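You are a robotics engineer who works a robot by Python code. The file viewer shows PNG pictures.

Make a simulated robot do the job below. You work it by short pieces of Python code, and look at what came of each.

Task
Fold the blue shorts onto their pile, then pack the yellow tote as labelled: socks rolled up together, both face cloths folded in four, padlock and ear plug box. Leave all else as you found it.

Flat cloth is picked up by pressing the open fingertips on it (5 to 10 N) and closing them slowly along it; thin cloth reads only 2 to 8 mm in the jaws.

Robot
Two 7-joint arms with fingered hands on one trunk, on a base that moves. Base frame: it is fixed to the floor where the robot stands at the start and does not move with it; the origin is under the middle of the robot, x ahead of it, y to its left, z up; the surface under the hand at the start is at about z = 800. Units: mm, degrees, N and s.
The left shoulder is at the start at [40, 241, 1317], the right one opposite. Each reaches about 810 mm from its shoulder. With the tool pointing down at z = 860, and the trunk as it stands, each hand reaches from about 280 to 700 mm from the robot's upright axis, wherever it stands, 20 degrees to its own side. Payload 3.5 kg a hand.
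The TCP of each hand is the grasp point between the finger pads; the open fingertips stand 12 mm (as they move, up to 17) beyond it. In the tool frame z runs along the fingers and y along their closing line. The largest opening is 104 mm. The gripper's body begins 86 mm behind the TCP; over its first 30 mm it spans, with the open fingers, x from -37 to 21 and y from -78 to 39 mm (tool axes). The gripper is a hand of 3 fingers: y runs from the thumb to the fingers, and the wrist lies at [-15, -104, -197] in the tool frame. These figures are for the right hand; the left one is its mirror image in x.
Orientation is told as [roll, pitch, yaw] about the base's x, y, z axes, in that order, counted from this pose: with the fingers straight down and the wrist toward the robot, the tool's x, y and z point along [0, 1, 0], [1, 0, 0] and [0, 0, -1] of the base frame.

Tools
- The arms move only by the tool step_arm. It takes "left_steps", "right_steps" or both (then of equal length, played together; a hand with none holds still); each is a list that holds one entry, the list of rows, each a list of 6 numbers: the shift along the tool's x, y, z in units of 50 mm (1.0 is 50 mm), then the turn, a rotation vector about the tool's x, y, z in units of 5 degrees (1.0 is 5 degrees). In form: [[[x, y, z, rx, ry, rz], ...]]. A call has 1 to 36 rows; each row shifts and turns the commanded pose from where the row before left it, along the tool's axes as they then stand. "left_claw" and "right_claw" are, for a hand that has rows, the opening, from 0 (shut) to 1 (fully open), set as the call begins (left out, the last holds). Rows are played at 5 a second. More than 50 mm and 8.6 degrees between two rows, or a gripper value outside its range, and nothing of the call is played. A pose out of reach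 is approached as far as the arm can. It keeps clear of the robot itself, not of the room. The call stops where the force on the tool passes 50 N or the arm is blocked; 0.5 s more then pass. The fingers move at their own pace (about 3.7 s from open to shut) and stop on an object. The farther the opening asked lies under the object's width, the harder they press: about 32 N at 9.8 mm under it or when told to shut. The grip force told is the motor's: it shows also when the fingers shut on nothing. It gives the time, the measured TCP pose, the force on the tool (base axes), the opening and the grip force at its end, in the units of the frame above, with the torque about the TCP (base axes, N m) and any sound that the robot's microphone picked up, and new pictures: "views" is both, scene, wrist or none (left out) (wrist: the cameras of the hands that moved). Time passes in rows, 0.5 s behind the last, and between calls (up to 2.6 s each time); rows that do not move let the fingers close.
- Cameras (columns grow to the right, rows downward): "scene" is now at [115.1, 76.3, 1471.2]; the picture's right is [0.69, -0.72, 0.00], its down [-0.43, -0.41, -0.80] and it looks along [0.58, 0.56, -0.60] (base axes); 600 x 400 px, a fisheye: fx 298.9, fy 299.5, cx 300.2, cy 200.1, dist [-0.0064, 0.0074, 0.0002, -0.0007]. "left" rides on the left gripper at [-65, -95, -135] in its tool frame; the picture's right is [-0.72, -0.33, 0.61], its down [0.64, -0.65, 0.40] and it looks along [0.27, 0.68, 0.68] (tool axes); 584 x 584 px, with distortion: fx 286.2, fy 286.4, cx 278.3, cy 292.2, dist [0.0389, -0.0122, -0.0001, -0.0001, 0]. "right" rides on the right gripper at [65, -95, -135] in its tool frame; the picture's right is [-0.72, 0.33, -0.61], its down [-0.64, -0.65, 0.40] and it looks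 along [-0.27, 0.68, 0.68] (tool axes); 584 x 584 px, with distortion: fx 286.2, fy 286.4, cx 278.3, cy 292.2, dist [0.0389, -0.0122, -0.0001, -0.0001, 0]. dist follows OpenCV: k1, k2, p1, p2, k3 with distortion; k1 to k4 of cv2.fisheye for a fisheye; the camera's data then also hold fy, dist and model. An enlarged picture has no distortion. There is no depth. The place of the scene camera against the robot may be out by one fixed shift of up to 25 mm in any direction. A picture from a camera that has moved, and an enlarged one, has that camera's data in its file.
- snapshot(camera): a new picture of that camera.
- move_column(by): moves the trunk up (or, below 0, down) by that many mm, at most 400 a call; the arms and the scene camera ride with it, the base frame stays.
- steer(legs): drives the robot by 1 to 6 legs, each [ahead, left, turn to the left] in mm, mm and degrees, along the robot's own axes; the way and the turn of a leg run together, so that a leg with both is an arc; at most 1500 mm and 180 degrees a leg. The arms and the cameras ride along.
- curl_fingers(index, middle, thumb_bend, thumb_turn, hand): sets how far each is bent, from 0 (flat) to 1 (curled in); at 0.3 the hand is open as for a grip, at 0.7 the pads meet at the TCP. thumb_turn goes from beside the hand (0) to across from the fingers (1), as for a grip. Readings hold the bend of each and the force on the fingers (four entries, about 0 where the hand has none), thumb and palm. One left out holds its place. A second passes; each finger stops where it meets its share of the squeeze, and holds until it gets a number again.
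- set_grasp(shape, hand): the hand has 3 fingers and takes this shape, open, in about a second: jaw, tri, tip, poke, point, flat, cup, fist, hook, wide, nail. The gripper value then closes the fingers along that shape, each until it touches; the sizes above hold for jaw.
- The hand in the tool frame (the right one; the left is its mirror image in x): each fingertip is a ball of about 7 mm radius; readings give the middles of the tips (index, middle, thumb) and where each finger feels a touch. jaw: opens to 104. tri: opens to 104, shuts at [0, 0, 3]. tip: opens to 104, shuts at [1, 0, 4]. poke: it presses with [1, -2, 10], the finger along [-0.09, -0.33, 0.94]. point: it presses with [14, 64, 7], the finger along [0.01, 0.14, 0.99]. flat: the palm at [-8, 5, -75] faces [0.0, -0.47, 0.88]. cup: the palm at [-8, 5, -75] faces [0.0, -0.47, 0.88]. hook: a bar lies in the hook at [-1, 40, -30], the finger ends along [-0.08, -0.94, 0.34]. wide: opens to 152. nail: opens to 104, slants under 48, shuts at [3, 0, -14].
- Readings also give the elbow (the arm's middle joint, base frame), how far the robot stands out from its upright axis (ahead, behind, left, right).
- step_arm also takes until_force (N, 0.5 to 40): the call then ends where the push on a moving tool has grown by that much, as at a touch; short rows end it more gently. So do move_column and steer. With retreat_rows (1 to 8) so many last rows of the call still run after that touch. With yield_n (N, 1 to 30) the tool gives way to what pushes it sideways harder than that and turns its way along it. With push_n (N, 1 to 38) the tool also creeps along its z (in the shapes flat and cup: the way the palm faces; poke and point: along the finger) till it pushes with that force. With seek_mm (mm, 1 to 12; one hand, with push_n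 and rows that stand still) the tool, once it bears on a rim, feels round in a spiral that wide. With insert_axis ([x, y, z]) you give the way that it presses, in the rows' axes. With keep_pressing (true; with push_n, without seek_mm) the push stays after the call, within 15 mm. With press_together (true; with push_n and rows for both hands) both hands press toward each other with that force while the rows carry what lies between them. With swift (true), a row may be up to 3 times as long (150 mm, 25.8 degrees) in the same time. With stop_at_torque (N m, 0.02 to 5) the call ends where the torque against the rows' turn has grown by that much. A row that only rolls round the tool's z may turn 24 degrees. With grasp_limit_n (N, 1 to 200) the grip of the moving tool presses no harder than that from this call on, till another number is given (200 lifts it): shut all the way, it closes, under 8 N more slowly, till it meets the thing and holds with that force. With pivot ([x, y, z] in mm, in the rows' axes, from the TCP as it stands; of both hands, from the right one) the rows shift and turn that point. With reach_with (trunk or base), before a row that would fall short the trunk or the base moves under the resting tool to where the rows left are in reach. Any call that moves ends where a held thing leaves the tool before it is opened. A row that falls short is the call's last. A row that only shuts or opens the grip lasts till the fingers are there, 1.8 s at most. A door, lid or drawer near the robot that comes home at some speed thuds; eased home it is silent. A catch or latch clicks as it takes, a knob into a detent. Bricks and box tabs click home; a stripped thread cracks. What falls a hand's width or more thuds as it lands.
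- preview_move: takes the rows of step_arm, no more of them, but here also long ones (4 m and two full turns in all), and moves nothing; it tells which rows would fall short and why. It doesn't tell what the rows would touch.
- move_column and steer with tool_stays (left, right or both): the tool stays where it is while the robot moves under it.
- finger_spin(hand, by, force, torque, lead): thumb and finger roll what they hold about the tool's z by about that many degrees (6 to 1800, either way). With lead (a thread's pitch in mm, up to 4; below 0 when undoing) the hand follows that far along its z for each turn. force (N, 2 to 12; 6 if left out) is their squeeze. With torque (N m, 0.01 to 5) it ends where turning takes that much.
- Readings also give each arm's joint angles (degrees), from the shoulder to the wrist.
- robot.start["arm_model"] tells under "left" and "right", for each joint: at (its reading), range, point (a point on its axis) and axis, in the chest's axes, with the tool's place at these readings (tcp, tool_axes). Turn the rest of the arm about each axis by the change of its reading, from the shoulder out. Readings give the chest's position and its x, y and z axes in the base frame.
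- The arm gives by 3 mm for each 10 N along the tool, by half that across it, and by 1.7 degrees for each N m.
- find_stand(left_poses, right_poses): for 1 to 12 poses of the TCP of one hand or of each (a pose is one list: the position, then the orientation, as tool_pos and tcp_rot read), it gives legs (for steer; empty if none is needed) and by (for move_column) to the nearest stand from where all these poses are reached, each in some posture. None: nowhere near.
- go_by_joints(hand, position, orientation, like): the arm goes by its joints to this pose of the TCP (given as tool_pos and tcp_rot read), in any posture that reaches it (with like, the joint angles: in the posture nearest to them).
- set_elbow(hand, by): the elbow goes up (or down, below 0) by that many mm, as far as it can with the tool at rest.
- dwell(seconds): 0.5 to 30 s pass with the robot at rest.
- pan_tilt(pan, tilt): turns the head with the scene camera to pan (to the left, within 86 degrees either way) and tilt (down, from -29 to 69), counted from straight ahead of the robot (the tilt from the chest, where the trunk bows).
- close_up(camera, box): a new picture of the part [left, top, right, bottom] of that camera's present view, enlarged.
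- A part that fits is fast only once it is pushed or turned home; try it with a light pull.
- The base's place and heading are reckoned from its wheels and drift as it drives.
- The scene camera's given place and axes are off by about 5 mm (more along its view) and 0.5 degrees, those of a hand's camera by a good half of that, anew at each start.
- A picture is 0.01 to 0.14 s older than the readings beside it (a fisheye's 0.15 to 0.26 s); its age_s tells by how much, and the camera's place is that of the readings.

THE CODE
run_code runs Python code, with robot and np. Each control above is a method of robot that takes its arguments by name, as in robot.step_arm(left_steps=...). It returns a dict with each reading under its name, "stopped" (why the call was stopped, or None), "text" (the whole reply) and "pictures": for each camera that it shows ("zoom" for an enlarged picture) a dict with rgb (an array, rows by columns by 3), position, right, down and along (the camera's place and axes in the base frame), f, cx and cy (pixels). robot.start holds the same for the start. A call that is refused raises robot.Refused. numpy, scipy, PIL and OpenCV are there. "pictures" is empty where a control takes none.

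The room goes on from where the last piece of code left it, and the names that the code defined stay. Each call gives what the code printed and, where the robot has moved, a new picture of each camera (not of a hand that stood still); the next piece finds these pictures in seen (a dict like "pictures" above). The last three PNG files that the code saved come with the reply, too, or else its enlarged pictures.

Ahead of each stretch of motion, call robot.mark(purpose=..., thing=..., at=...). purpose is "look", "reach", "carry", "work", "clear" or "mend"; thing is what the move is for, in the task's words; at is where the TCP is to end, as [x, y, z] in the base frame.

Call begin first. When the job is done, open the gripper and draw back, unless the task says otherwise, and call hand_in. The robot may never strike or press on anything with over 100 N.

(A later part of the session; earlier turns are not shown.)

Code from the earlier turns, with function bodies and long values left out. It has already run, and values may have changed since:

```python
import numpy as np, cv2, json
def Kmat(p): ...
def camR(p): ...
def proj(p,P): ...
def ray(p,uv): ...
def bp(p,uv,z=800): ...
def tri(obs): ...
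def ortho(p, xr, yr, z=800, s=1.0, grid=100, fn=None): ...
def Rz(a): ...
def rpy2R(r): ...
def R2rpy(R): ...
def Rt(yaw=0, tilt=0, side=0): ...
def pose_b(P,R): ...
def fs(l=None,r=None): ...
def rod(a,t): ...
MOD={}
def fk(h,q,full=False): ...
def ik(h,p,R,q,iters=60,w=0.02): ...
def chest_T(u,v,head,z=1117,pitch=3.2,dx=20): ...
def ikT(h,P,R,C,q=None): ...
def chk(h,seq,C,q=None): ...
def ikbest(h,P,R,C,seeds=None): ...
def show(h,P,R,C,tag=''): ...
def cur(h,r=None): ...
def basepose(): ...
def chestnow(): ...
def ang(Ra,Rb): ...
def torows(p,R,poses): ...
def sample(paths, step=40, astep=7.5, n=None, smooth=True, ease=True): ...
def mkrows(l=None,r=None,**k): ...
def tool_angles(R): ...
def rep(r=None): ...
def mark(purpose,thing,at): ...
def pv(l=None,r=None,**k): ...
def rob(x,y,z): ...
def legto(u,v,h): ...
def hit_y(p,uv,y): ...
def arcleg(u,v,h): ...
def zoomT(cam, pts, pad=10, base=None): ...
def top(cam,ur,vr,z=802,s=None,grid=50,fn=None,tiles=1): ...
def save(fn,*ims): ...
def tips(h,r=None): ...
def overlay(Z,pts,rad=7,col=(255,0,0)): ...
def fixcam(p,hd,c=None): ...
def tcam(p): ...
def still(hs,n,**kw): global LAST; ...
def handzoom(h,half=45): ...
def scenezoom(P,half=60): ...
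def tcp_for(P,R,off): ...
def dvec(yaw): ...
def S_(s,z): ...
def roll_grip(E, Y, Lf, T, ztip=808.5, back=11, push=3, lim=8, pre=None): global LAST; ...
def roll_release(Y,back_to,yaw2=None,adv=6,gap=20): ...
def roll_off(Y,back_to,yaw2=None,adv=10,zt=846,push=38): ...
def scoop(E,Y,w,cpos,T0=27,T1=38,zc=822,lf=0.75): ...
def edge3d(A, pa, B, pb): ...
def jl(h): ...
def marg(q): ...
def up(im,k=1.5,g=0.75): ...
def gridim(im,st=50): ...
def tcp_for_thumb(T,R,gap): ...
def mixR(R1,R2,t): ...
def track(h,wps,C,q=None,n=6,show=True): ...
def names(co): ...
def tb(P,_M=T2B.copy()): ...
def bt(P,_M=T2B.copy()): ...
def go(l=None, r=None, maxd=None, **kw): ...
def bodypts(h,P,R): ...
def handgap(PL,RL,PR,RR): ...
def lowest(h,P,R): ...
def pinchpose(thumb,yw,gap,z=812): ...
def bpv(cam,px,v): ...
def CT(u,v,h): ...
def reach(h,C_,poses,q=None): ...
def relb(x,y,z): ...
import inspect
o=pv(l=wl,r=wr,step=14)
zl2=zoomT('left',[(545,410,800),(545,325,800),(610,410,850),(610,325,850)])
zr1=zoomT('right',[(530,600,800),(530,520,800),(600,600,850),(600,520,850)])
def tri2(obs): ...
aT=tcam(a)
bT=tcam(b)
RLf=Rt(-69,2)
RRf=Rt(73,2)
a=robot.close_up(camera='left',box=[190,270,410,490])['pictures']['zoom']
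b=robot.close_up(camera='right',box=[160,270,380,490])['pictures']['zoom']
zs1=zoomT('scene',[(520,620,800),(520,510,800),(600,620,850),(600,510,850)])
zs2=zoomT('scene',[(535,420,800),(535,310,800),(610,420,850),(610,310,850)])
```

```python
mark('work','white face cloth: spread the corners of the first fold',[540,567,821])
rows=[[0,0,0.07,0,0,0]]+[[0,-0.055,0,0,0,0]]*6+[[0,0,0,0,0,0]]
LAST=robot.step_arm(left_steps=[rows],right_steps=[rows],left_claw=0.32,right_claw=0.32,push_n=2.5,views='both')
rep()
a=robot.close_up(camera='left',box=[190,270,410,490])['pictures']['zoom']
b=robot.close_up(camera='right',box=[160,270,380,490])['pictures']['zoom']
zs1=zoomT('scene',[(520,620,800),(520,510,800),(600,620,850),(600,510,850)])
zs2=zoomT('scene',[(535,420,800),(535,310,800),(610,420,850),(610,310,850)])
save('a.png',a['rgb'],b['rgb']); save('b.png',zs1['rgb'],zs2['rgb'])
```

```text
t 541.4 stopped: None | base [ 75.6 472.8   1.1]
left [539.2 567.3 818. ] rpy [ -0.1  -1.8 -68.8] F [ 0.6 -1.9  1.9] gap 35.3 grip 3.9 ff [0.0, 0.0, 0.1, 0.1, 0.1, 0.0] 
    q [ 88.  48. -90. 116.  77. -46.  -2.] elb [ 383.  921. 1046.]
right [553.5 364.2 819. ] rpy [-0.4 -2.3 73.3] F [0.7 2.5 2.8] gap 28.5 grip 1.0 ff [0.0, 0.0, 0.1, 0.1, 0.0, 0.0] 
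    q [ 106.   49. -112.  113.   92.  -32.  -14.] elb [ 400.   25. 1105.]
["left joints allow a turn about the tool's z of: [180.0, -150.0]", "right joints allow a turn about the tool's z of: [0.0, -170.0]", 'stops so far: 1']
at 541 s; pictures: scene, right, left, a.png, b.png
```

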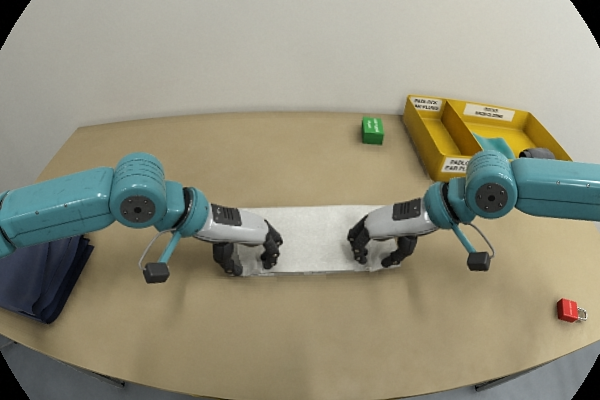

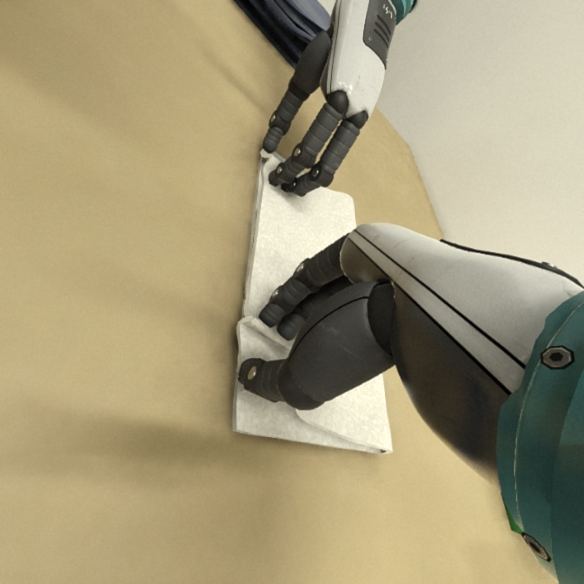

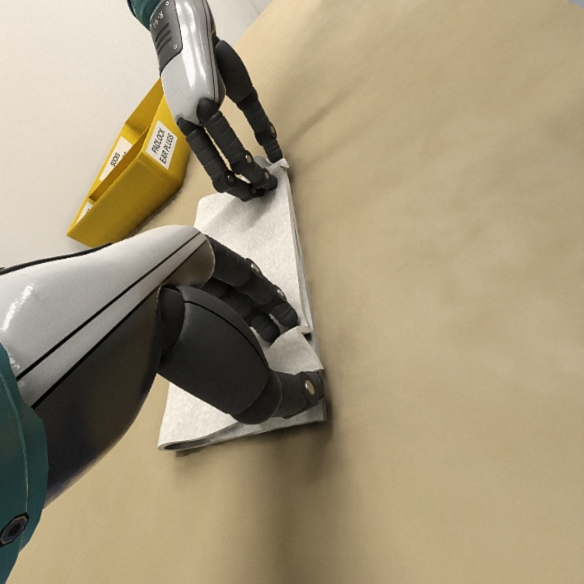

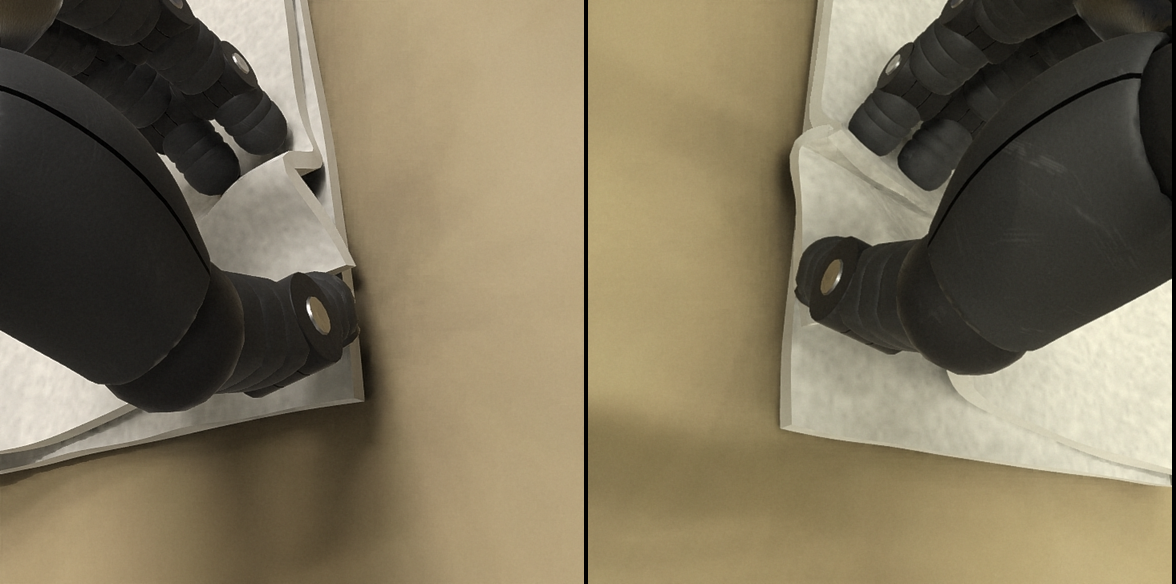

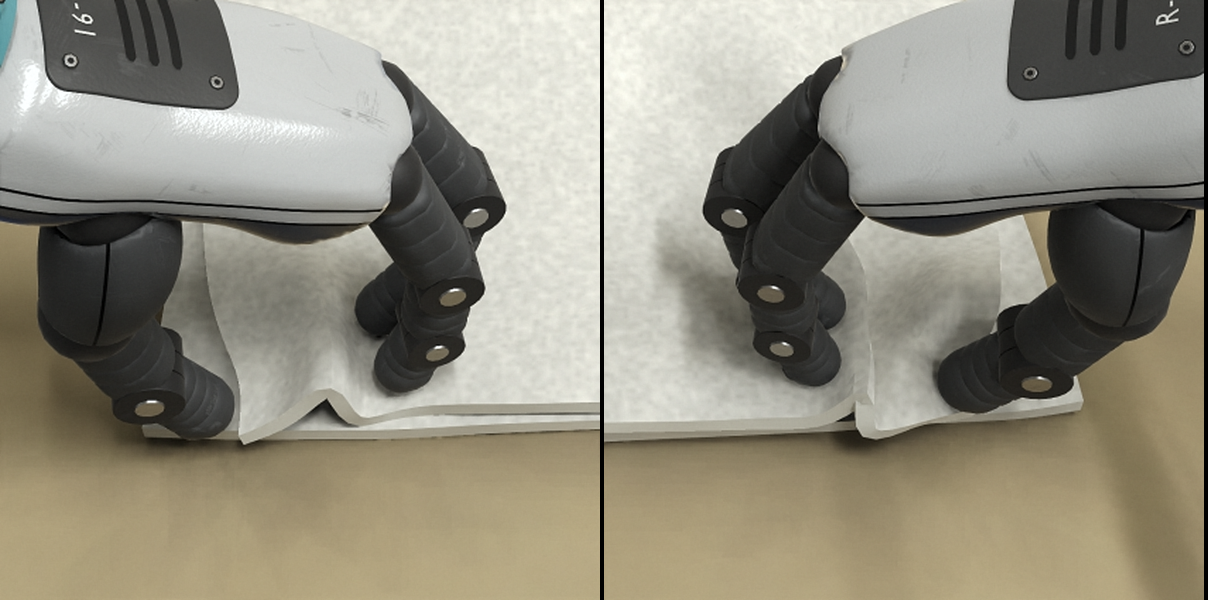

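```python
zp=zoomT('scene',[(360,30,800),(360,-110,800),(450,30,830),(450,-110,830)])
zb=zoomT('scene',[(860,360,800),(860,260,800),(980,360,850),(980,260,850)])
save('a.png',gridim(zp['rgb']),gridim(zb['rgb']))
t1=top('scene',(340,470),(-120,50),z=820,s=4,grid=20)
t2=top('scene',(850,1000),(240,380),z=838,s=4,grid=20)
save('b.png',t1,t2)
```

```text
at 541 s; pictures: a.png, b.png
```

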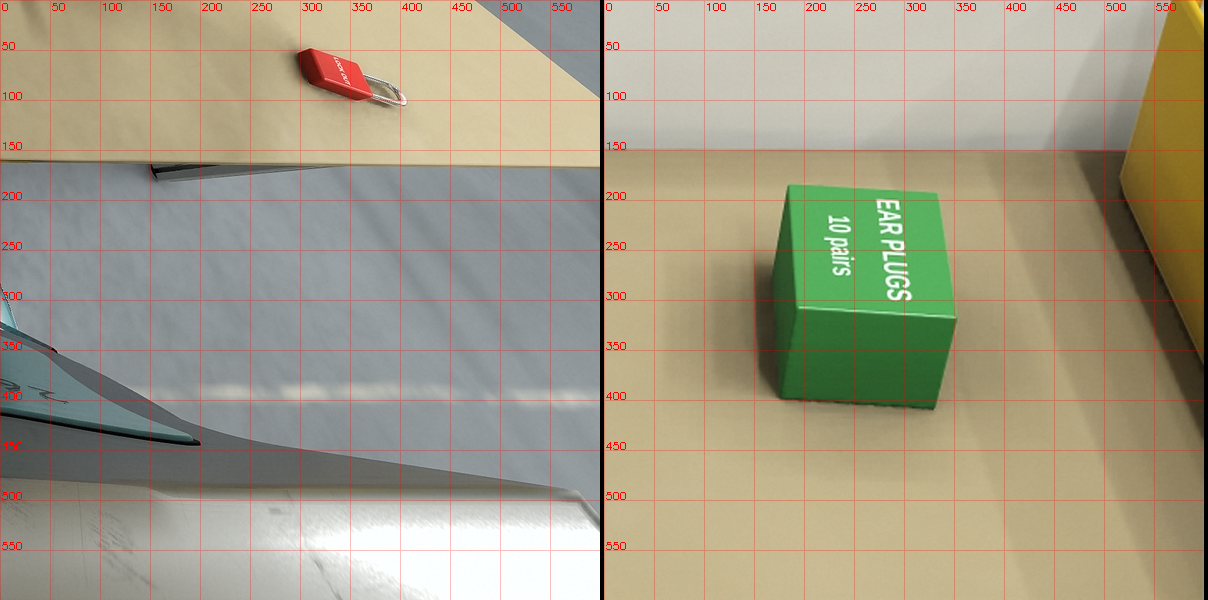

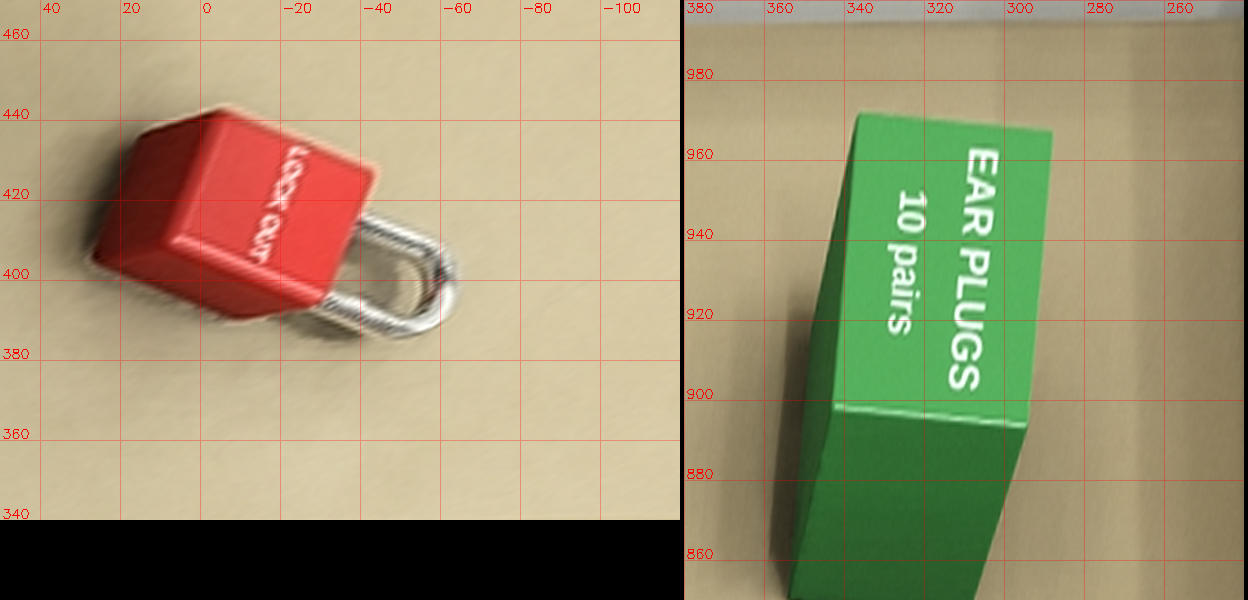

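```python
PL,RL=cur('left'); PR,RR=cur('right')
wl=[(PL+[0,1,14],RL),(PL+[8,-8,40],mixR(RL,Rt(-86),0.2)),((590,497,862),Rt(-83)),((609,470,842),Rt(-86))]
wr=[(PR+[0,-2,14],RR),(PR+[-6,-30,52],mixR(RR,Rt(-22),0.06)),((478,150,905),Rt(22)),((425,5,895),Rt(-16)),((417,-17,868),Rt(-22))]
o=pv(l=wl,r=wr,step=30,astep=7.5); print(o['text'][:300])
print(handgap(np.array([609,470,842.]),Rt(-86),np.array([520,260,880.]),Rt(50)))
```

```text
Traceback (most recent call last):
  File "code189", line 4, in <module>
    o=pv(l=wl,r=wr,step=30,astep=7.5); print(o['text'][:300])
  File "code12", line 57, in pv
    rows=mkrows(l,r,**k)
  File "code12", line 43, in mkrows
    sp=sample(paths,**k)
  File "code12", line 30, in sample
    PP=PchipInterpolator(T,Ps)(s) if smooth and m>2 else np.stack([np.interp(s,T,Ps[:,k]) for k in range(3)],1)
       ~~~~~~~~~~~~~~~~~^^^^^^
ValueError: The length of `y` along `axis`=0 doesn't match the length of `x`
at 541 s; pictures: none, as the robot has not moved
```

```python
wl=[(PL+[0,1,14],RL),(PL+[6,-6,38],mixR(RL,Rt(-86),0.15)),((585,505,866),Rt(-81)),((606,475,854),Rt(-85)),((609,470,840),Rt(-86))]
wr=[(PR+[0,-2,14],RR),(PR+[-6,-30,52],mixR(RR,Rt(-22),0.06)),((478,150,905),Rt(22)),((425,5,895),Rt(-16)),((417,-17,868),Rt(-22))]
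o=pv(l=wl,r=wr,step=30,astep=7.5); print(o['text'][:300])
if 'short' not in o['text']:
    mark('reach','white face cloth (middle, second fold) and padlock',[609,470,840])
    go(l=wl,r=wr,step=30,astep=7.5,lc=0.66,rc=0.6,views='both')
    t1=top('scene',(490,720),(290,650),z=806,s=2.2,grid=50)
    t2=top('right',(360,480),(-90,40),z=820,s=4,grid=20)
    save('a.png',t1,t2)
```

```text
18 rows: every row is in reach
left fingertips at the last pose, as now bent (base frame): [[384.0, 645.0, 835.0], [400.0, 653.0, 835.0], [368.0, 692.0, 836.0]]
right fingertips at the last pose, as now bent (base frame): [[412.0, 152.0, 865.0], [414.0, 135.0, 865.0], [372.0, 145.0, 867.0]]
every row is in reach
left fingertips at the last pose, as now bent (base frame): [[384.0, 645.0, 835.0], [400.0, 653.0, 835.0], [368.0, 692.0, 836.0]]
right fingertips at the last pose, as now bent (base frame): [[412.0, 152.0, 865.0], [414.0, 135.0, 865.0], [372.0, 145.0, 867.0]]
t 545.6 stopped: None | base [ 74.5 476.5   1. ]
left [609.4 470.8 839.5] rpy [ -0.2   0.2 -85.7] F [-0.2 -0.4  0.6] gap 68.6 grip 0.0 ff [0.1, 0.1, 0.0, 0.1, 0.0, 0.1] 
    q [ 90.  21. -85.  82.  97. -56. -32.] elb [ 453.  801. 1048.]
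right [416.8 -17.4 868.4] rpy [ -0.3   0.2 -22.2] F [0.6 0.9 0.7] gap 61.2 grip 0.0 ff [0.0, 0.1, 0.0, 0.0, 0.0, 0.0] 
    q [ 123.  126. -111.  137.   56.  -67.   39.] elb [  39.  -28. 1041.]
["left joints allow a turn about the tool's z of: [60.0, -190.0]", "right joints allow a turn about the tool's z of: [80.0, -220.0]", 'stops so far: 1']
at 546 s; pictures: scene, right, left, a.png
```

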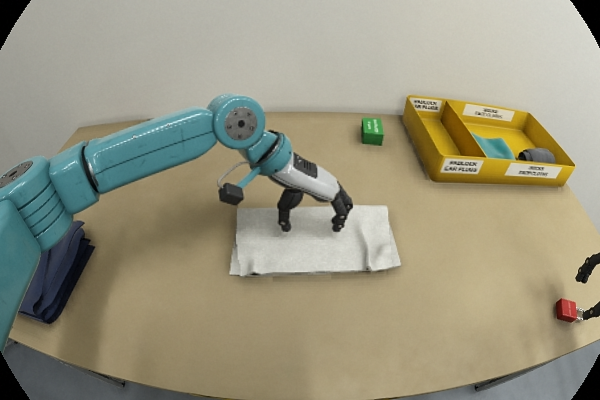

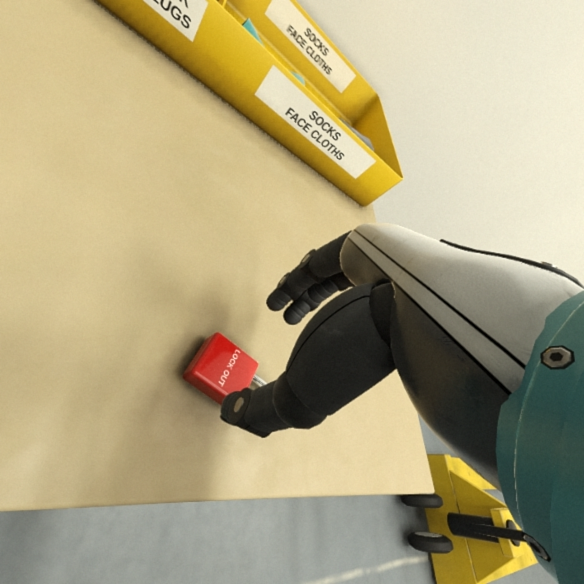

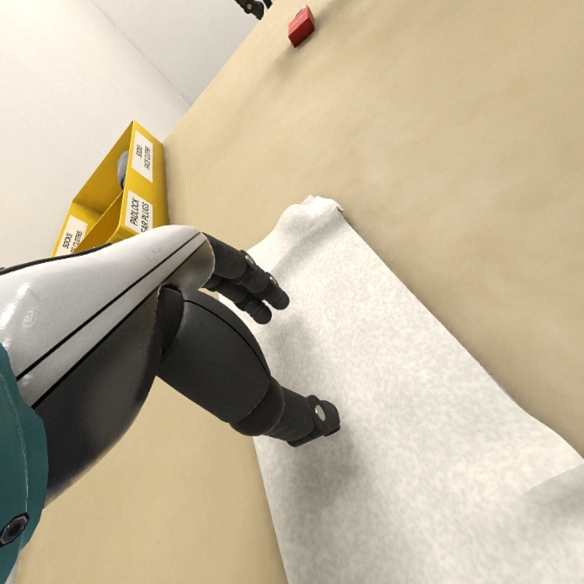

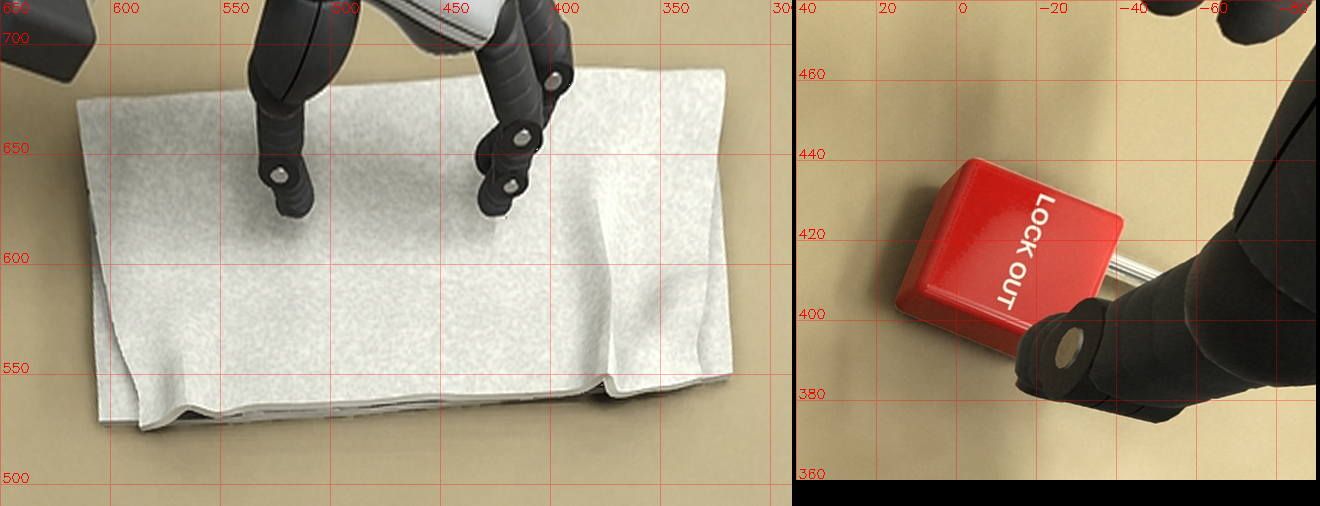

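```python
mark('reach','white face cloth (middle) and padlock',[609,468,826])
wl=[((609.5,468,828),Rt(-86))]; wr=[((417.5,-15.5,820),Rt(-21))]
o=pv(l=wl,r=wr,step=14); print(o['text'][:100])
go(l=wl,r=wr,step=14,quiet=True)
mark('work','white face cloth: pinch the middle',[609,468,818])
still(['left'],6,push_n=8)
still(['left'],12,push_n=8,left_claw=0,grasp_limit_n=22,views='both')
a=handzoom('left',60); b=handzoom('right',60)
save('a.png',a['rgb'],b['rgb'])
```

```text
4 rows: every row is in reach
left fingertips at the last pose, as now bent (base frame): [[393.0, 628.0, 824.0], [408.0, 635.0, 824.0], [361.0, 705.0, 825.0]]
right fingertips at the last pose, as now bent (base frame): [[428.0, 155.0, 816.0], [429.0, 138.0, 816.0], [350.0, 146.0, 817.0]]
every row is in reach
left fingertips at the last pose, as now bent (base frame): [[393.0, 628.0, 82
Traceback (most recent call last):
  File "code191", line 9, in <module>
    save('a.png',a['rgb'],b['rgb'])
                 ~^^^^^^^
IndexError: only integers, slices (`:`), ellipsis (`...`), numpy.newaxis (`None`) and integer or boolean arrays are valid indices
at 554 s; pictures: scene, right, left, 1199_zoom.png, 1201_zoom.png
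```

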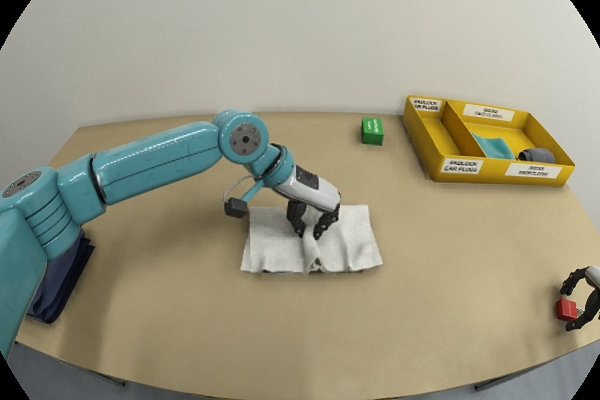

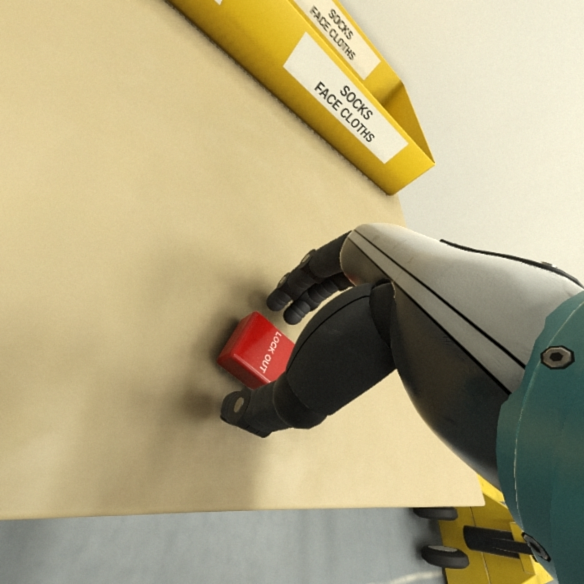

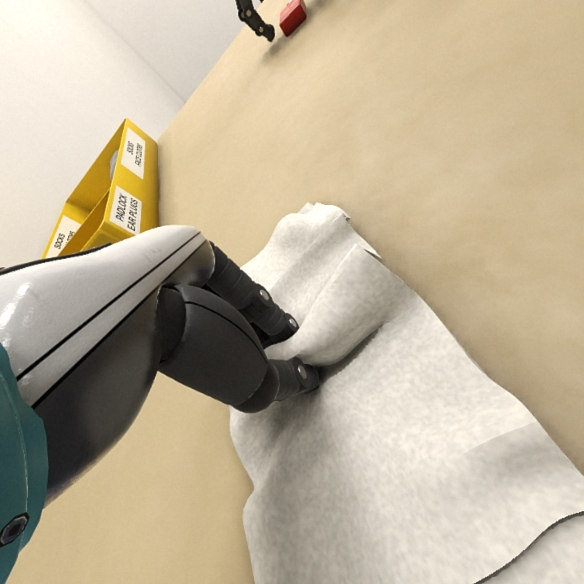

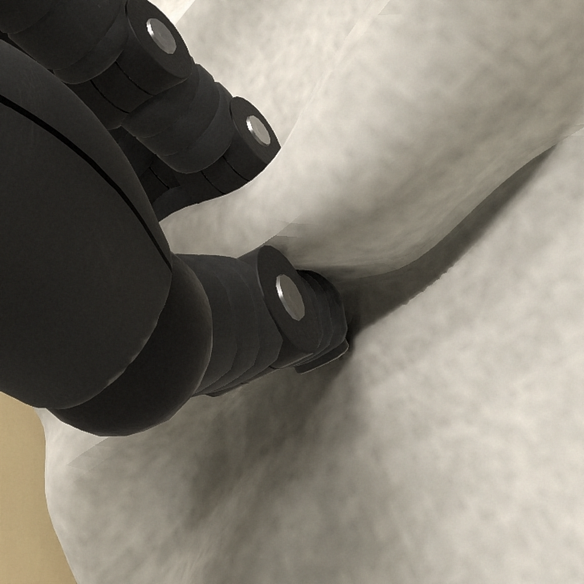

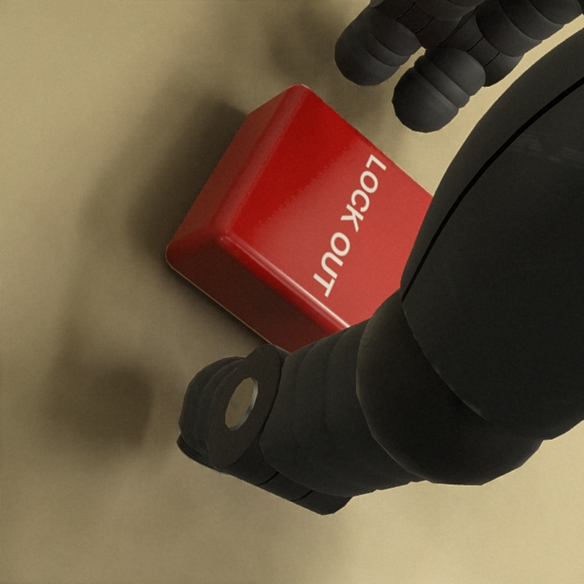

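```python
rep()
mark('reach','padlock',[417,-15,815])
rows=[[0,0,0.05,0,0,0]]*2+[[0]*6]*4
LAST=robot.step_arm(right_steps=[rows],right_claw=0,grasp_limit_n=28,views='wrist')
rep(); print(tips('right'))
save('a.png',handzoom('right',60))
```

```text
t 554.3 stopped: None | base [ 74.4 476.5   1. ]
left [609.7 466.6 817.3] rpy [  0.4  -0.4 -86.1] F [-0.2 -1.1  8.1] gap 0.0 grip 22.0 ff [0.0, 0.0, 0.1, 0.0, 0.1, 0.0] 
    q [ 88.  20. -85.  81.  96. -54. -34.] elb [ 450.  798. 1034.]
right [417.1 -15.1 820.7] rpy [  0.    0.  -20.9] F [0.3 0.9 0.5] gap 61.2 grip 0.0 ff [0.1, 0.1, 0.0, 0.1, 0.0, 0.0] 
    q [ 123.  127. -122.  135.   48.  -58.   40.] elb [  37.  -26. 1035.]
['left_mean force: [0.21, -1.01, 7.93]', 'right_mean force: [-0.08, 0.86, 0.58]', "left joints allow a turn about the tool's z of: [60.0, -180.0]", 'stops so far: 1']
t 556.0 stopped: None | base [ 74.4 476.5   1. ]
left [609.6 466.5 817.4] rpy [  0.4  -0.4 -86.1] F [-0.1 -1.3  7.8] gap 0.0 grip 22.0 ff [0.0, 0.1, 0.0, 0.1, 0.1, 0.0] 
    q [ 88.  20. -85.  81.  96. -54. -34.] elb [ 450.  798. 1034.]
right [417.3 -15.2 815.2] rpy [  0.    0.  -20.9] F [0.4 1.1 0.5] gap 32.5 grip 27.9 ff [14.9, 7.6, 0.0, 0.0, 22.6, 0.0] 
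    q [ 123.  127. -123.  134.   47.  -58.   41.] elb [  38.  -27. 1034.]
['left_mean force: [0.26, -1.29, 8.04]', 'right_mean force: [-0.05, 1.12, 0.63]', 'right_touch: [[6.0, 17.7, 4.2], [-10.6, 16.7, 4.0], [-0.5, -19.4, 3.0]]', "right joints allow a turn about the tool's z of: [110.0, -220.0]", 'stops so far: 1']
[[440.3 -17.1 811.1]
 [433.9 -32.6 811. ]
 [393.6  -6.3 811.9]]
at 556 s; pictures: scene, right, a.png
```

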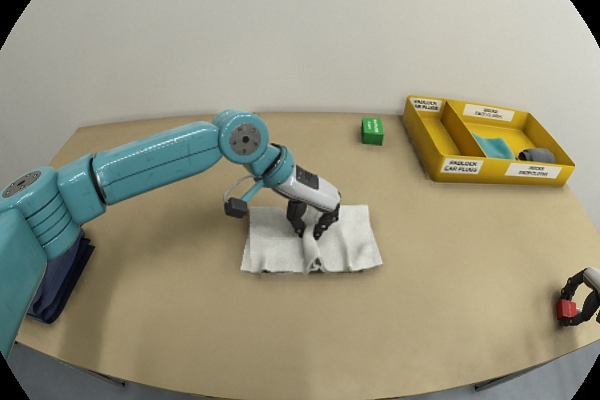

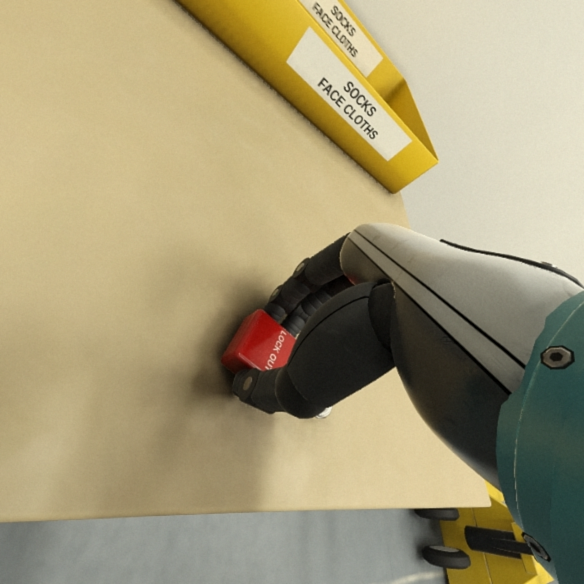

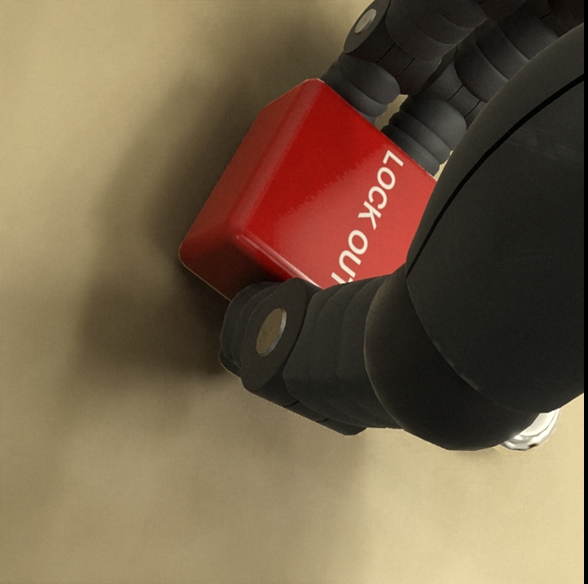

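```python
z1=robot.close_up(camera='right',box=[400,400,583,583])['pictures']['zoom']
z1T=tcam(z1)
save('a.png',gridim(z1['rgb']))
for p in [(140,495),(160,450),(470,510),(250,270)]:
    print(p,[np.round(bp(z1T,p,z)).ravel() for z in (50,300,600)])
print(chestnow())
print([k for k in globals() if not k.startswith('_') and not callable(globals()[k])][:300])
```

```text
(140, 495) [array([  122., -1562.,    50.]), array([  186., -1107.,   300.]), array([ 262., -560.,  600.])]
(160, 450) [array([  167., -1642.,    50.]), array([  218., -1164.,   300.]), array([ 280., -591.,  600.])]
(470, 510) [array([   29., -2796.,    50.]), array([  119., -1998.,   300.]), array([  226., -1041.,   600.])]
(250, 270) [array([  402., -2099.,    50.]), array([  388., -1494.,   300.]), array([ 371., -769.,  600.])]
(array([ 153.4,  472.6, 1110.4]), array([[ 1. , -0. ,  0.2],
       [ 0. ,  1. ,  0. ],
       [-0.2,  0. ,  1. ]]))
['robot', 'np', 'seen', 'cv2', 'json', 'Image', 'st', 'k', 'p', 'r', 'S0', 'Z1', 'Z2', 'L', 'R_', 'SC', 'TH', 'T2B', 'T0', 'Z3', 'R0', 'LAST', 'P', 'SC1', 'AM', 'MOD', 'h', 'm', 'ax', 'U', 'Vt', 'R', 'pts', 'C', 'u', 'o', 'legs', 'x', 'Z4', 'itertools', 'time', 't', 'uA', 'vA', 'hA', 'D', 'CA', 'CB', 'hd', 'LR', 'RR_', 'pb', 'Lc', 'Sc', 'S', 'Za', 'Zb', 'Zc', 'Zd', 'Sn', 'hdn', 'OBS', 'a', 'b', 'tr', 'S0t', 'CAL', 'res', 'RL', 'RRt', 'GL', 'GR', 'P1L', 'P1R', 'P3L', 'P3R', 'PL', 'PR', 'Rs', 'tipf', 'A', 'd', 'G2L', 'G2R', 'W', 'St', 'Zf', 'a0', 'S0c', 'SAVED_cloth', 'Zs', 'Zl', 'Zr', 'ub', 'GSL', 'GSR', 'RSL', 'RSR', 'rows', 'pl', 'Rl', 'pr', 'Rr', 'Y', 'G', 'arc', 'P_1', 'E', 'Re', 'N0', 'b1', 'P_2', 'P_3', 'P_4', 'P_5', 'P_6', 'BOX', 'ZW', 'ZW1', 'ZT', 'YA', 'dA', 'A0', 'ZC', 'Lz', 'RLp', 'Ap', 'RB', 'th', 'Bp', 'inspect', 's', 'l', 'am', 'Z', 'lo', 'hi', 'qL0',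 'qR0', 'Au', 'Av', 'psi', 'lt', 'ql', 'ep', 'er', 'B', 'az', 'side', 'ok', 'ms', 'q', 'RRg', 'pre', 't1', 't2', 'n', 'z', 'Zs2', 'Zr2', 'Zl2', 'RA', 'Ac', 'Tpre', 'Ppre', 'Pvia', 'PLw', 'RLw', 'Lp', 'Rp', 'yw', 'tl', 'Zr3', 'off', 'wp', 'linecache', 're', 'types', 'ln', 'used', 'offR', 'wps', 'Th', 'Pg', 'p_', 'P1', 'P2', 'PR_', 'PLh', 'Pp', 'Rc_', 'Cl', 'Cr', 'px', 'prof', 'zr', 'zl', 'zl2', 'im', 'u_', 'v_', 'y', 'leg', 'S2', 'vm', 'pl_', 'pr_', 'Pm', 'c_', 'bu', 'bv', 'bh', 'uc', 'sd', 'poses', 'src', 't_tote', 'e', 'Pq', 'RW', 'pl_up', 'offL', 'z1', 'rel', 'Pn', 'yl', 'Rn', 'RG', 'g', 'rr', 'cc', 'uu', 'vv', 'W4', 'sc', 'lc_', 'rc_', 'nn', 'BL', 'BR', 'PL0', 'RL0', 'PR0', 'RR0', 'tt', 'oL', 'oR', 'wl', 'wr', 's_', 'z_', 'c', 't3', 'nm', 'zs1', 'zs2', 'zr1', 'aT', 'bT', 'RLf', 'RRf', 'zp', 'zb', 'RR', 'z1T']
at 556 s; pictures: a.png
```

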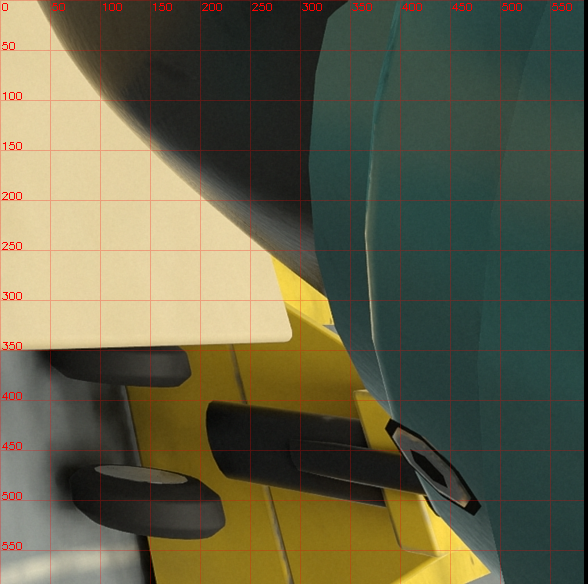

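```python
PL,RL=cur('left'); PR,RR=cur('right')
wl=[(PL+[0,0,40],Rt(-86)),(PL+[0,0,105],Rt(-86)),(PL+[6,-14,160],Rt(-87)),((650,375,985),Rt(-90))]
wr=[(PR+[0,0,30],RR),(PR+[12,6,85],RR),((475,40,945),Rt(-15)),((520,85,960),Rt(-8))]
o=pv(l=wl,r=wr,step=18,astep=6); print(o['text'][:60])
print(handgap(np.array([650,375,985.]),Rt(-90),np.array([520,85,960.]),Rt(-8)))
if 'short' not in o['text']:
    mark('carry','white face cloth (second fold) and padlock',[650,375,985])
    go(l=wl,r=wr,step=18,astep=6,views='both')
    a=zoomT('scene',[(560,300,800),(740,450,800),(560,300,1000),(740,450,1000)])
    save('a.png',a['rgb'])
```

```text
18 rows: every row is in reach
left fingertips at the last pose, as now bent (base frame): [[449.0, 594.0, 976.0], [465.0, 599.0, 976.0], [448.0, 615.0, 976.0]]
right fingertips at the last pose, as now bent (base frame): [[466.0, 291.0, 956.0], [470.0, 275.0, 956.0], [422.0, 273.0, 957.0]]
every row is in reach
left fingertips at the last pose, as n
245.55030350142943
t 560.4 stopped: None | base [ 74.4 476.5   1. ]
left [650.7 375.1 979.8] rpy [ -0.3   0.5 -90.2] F [ 0.2 -0.1 -0.2] gap 0.0 grip 22.1 ff [0.0, 0.0, 0.0, 0.0, 0.1, 0.0] 
    q [107.  -4. -80.  47. 111. -72. -42.] elb [ 468.  669. 1132.]
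right [520.2  84.6 960. ] rpy [ 0.   0.  -8.1] F [ 0.5  0.9 -0.5] gap 28.3 grip 28.1 ff [17.8, 9.8, 0.1, 0.1, 27.7, 0.0] 
    q [124.  95. -98. 133.  70. -76.  49.] elb [ 188.  -71. 1101.]
['right_touch: [[4.6, 18.1, 4.8], [-10.9, 15.8, 3.8], [-0.4, -20.9, 3.8]]', "left joints allow a turn about the tool's z of: [10.0, -120.0]", "right joints allow a turn about the tool's z of: [130.0, -210.0]", 'stops so far: 1']
at 561 s; pictures: scene, right, left, a.png
```

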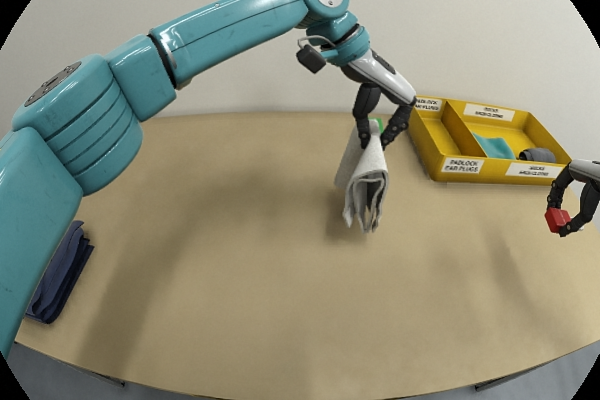

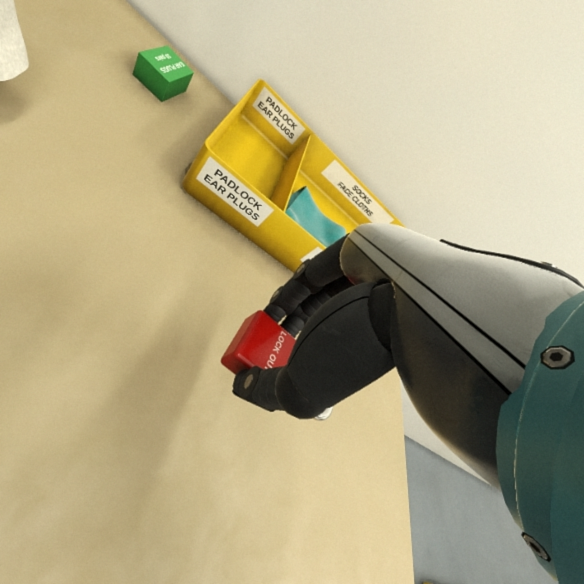

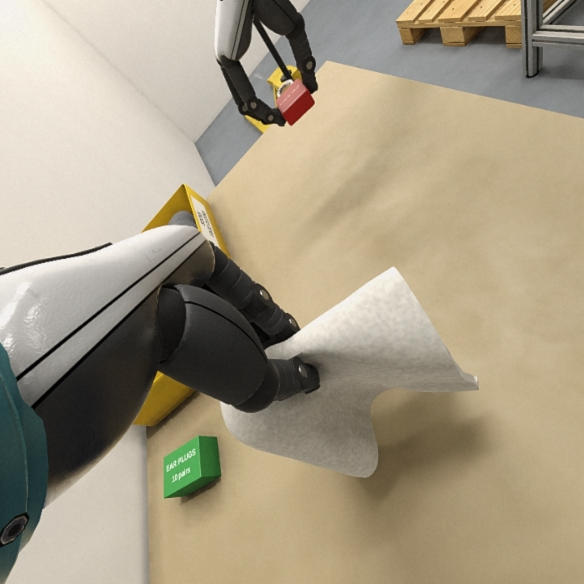

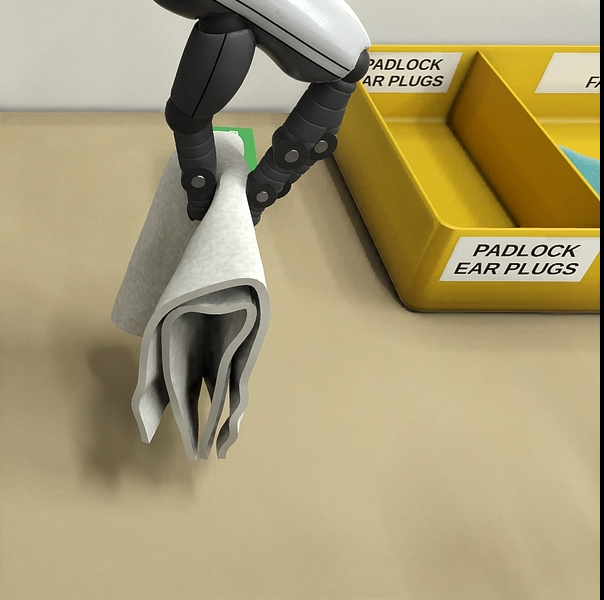

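```python
PL,RL=cur('left'); q=None
b0=basepose(); print(b0, arcleg(122,30,-40))
for f in np.linspace(0,1,6):
    C=CT(b0[0]+(122-b0[0])*f,b0[1]+(30-b0[1])*f,b0[2]+(-40-b0[2])*f)
    r_=ikT('left',PL,RL,C,q); print(round(f,1),[np.round(x,1) if hasattr(x,'__len__') else round(x,1) for x in r_]); q=r_[0]
print(MOD['left'].keys() if isinstance(MOD['left'],dict) else type(MOD['left']))
print([j['range'] for j in robot.start['arm_model']['left']['joints']] if 'joints' in robot.start['arm_model']['left'] else robot.start['arm_model']['left'].keys())
```

```text
(np.float64(74.3677341188045), np.float64(476.51470084566625), np.float64(1.0)) [198.15056462784204, -413.77524255757305, -41.0]
Traceback (most recent call last):
  File "code195", line 4, in <module>
    C=CT(b0[0]+(122-b0[0])*f,b0[1]+(30-b0[1])*f,b0[2]+(-40-b0[2])*f)
  File "code139", line 3, in CT
    def CT(u,v,h): return chest_T(u,v,h,c_[2],np.degrees(np.arcsin(-Rc_[2,0])),c_[0]-bu)
                                                                    ~~~^^^^^
KeyError: (2, 0)
at 561 s; pictures: none, as the robot has not moved
```

```python
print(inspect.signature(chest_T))
def CT(u,v,h,z=None,pitch=None,ahead=None):
    cp,cR=chestnow(); b=basepose()
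    return chest_T(u,v,h,cp[2] if z is None else z,np.degrees(np.arcsin(-cR[2,0])) if pitch is None else pitch,np.hypot(cp[0]-b[0],cp[1]-b[1]) if ahead is None else ahead)
q=None
for f in np.linspace(0,1,6):
    C=CT(b0[0]+(122-b0[0])*f,b0[1]+(30-b0[1])*f,b0[2]+(-40-b0[2])*f)
    r_=ikT('left',PL,RL,C,q); print(round(f,1),[np.round(x,1) if hasattr(x,'__len__') else round(x,1) for x in r_]); q=r_[0]
print(chestnow())
am=robot.start['arm_model']['left']; print(type(am), am.keys() if isinstance(am,dict) else len(am))
```

```text
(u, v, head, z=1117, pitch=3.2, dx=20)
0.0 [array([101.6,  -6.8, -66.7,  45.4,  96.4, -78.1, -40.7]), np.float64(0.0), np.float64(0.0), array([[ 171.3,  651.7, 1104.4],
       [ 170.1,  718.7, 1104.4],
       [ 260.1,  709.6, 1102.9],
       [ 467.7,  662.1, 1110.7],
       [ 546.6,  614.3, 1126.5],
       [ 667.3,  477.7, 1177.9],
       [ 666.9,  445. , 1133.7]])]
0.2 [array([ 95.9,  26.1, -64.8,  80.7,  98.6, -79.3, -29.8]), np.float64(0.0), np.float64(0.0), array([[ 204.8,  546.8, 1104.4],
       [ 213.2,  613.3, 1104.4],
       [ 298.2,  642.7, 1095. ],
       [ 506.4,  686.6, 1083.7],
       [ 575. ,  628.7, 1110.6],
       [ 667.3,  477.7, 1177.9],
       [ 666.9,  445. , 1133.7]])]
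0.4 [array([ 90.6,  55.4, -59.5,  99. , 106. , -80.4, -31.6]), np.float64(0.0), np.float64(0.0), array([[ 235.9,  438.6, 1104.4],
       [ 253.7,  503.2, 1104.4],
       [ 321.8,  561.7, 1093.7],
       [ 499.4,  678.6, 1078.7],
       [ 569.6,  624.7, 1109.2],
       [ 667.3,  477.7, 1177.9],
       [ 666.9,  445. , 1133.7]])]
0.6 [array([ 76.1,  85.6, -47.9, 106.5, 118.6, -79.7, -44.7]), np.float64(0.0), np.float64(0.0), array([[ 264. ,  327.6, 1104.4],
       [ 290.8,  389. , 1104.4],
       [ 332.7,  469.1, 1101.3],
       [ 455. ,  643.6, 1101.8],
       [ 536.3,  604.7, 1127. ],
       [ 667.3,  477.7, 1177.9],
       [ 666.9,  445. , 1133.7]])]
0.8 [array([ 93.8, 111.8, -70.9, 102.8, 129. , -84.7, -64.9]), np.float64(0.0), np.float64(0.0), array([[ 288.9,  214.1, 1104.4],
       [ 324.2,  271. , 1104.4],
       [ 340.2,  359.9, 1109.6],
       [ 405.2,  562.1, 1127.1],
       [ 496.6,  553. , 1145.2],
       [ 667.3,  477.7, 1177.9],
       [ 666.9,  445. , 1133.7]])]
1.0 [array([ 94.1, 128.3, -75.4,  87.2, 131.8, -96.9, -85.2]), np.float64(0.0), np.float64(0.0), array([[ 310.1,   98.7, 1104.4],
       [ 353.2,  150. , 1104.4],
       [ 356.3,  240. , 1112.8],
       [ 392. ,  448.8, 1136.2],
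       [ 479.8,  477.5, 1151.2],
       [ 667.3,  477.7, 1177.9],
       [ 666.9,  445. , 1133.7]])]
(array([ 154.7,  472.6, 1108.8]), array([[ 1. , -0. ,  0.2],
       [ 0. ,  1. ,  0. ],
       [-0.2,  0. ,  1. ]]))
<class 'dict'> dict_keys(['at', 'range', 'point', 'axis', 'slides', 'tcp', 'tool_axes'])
at 561 s; pictures: none, as the robot has not moved
```

```python
print(am['range']); print(robot.start['arm_model']['right']['range'])
def bpose(P,R):
    # table-frame pose -> base-frame list
    Pb=tb(P) if np.allclose(tb(cur('left')[0]),LAST['left']['tool_pos'] if 'left' in LAST else LAST.get('left_tool_pos'),atol=2) else bt(P)
    return Pb
print([k for k in LAST.keys()])
def test(h,P,R,stand,**k):
    C=CT(*stand,**k); best=None
    for q0 in (None,):
        r_=ikT(h,np.array(P,float),R,C,q0)
    return np.round(r_[0]).astype(int).tolist(),round(float(r_[1]),1),round(float(r_[2]),1)
for st_ in [(122,30,-40),(122,60,-20),(125,120,-10),(125,130,0),(125,160,5),(125,200,10),(125,100,15)]:
    print(st_)
    print('  box  ',test('left',(932,315,825),Rt(-5,0),st_), test('left',(932,315,825),Rt(-5,15),st_))
    print('  boxin',test('left',(940,134,828),Rt(-15,0),st_),test('left',(940,134,828),Rt(-15,15),st_))
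    print('  lock ',test('right',(835,134,820),Rt(20,0),st_))
```

```text
[[-66.0, 170.0], [-23.0, 147.0], [-147.0, 147.0], [2.0, 144.0], [-164.0, 164.0], [-115.0, 115.0], [-172.0, 172.0]]
[[-66.0, 170.0], [-23.0, 147.0], [-147.0, 147.0], [2.0, 144.0], [-164.0, 164.0], [-115.0, 115.0], [-172.0, 172.0]]
['stopped', 'text', 'clock', 'left_tool_pos', 'left_tcp_rot', 'left_contact_force', 'left_wrist_torque', 'left_finger_gap', 'left_grip_force', 'left_shape', 'left_bend', 'left_finger forces', 'left_fingertips', 'left_joint angles', 'left_elbow', 'right_tool_pos', 'right_tcp_rot', 'right_contact_force', 'right_wrist_torque', 'right_finger_gap', 'right_grip_force', 'right_shape', 'right_bend', 'right_finger forces', 'right_fingertips', 'right_touch', 'right_joint angles', 'right_elbow', "left joints allow a turn about the tool's z of", "right joints allow a turn about the tool's z of", 'trunk travel left (down, up)', 'robot x, y, heading', 'stands out', 'chest position', 'chest axes', 'head pan, tilt', 'stops so far', 'pictures']
(122, 30, -40)
  box   ([4, 72, 21, 66, 65, -56, 6], 0.0, 0.0) ([-7, 58, 39, 79, 51, -47, 8], 0.0, 0.0)
  boxin ([39, 60, -6, 74, 48, -67, 15], 0.0, 0.0) ([20, 54, 11, 87, 37, -55, 19], 0.0, 0.0)
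  lock  ([86, -23, -89, 10, 59, -51, 22], 540.1, 43.1)
(122, 60, -20)
  box   ([65, 41, -20, 53, 39, -65, 4], 0.0, 0.0) ([48, 44, -11, 71, 34, -53, 11], 0.0, 0.0)
  boxin ([74, 22, -24, 46, 29, -65, 6], 0.0, 0.0) ([59, 26, -19, 67, 23, -56, 13], 0.0, 0.0)
  lock  ([90, -23, -87, 2, 69, -44, 13], 301.3, 23.3)
(125, 120, -10)
  box   ([78, 17, -23, 35, 26, -61, 4], 0.0, 0.0) ([62, 22, -20, 61, 20, -54, 12], 0.0, 0.0)
  boxin ([93, -5, -33, 5, 29, -46, 4], 20.7, 1.3) ([75, 4, -32, 40, 17, -46, 16], 0.0, 0.0)
  lock  ([92, -23, -84, 3, 75, -44, 5], 87.3, 6.8)
(125, 130, 0)
  box   ([93, -3, -34, 2, 32, -44, -1], 25.9, 1.6) ([76, 6, -30, 36, 21, -43, 10], 0.0, 0.0)
  boxin ([92, -15, -50, 6, 38, -44, 10], 59.6, 4.4) ([89, -17, -77, 2, 63, -26, 11], 32.7, 1.1)
  lock  ([80, -3, -54, 44, 36, -61, 20], 0.0, 0.0)
(125, 160, 5)
  box   ([92, -11, -41, 4, 33, -44, 6], 45.9, 3.1) ([89, -9, -48, 7, 38, -28, 9], 9.5, 0.7)
  boxin ([91, -21, -64, 9, 47, -41, 16], 82.8, 6.8) ([88, -23, -92, 3, 68, -24, 20], 67.6, 2.4)
  lock  ([71, 8, -42, 62, 29, -70, 18], 0.0, 0.0)
(125, 200, 10)
  box   ([91, -18, -54, 7, 38, -43, 14], 67.1, 5.2) ([89, -19, -79, 2, 58, -25, 18], 41.8, 1.7)
  boxin ([90, -17, -85, 19, 54, -44, 31], 170.8, 10.8) ([87, -23, -97, 6, 59, -25, 34], 145.0, 9.4)
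  lock  ([64, 20, -35, 75, 31, -75, 17], 0.0, 0.0)
(125, 100, 15)
  box   ([92, -16, -58, 3, 50, -40, 1], 84.5, 5.1) ([90, -5, -89, 24, 64, -26, 23], 49.0, 2.7)
  boxin ([90, -23, -80, 6, 64, -39, 10], 134.1, 8.2) ([89, -23, -101, 9, 81, -22, 15], 90.1, 3.9)
  lock  ([64, 12, -34, 72, 21, -77, 23], 0.0, 0.0)
at 561 s; pictures: none, as the robot has not moved
```

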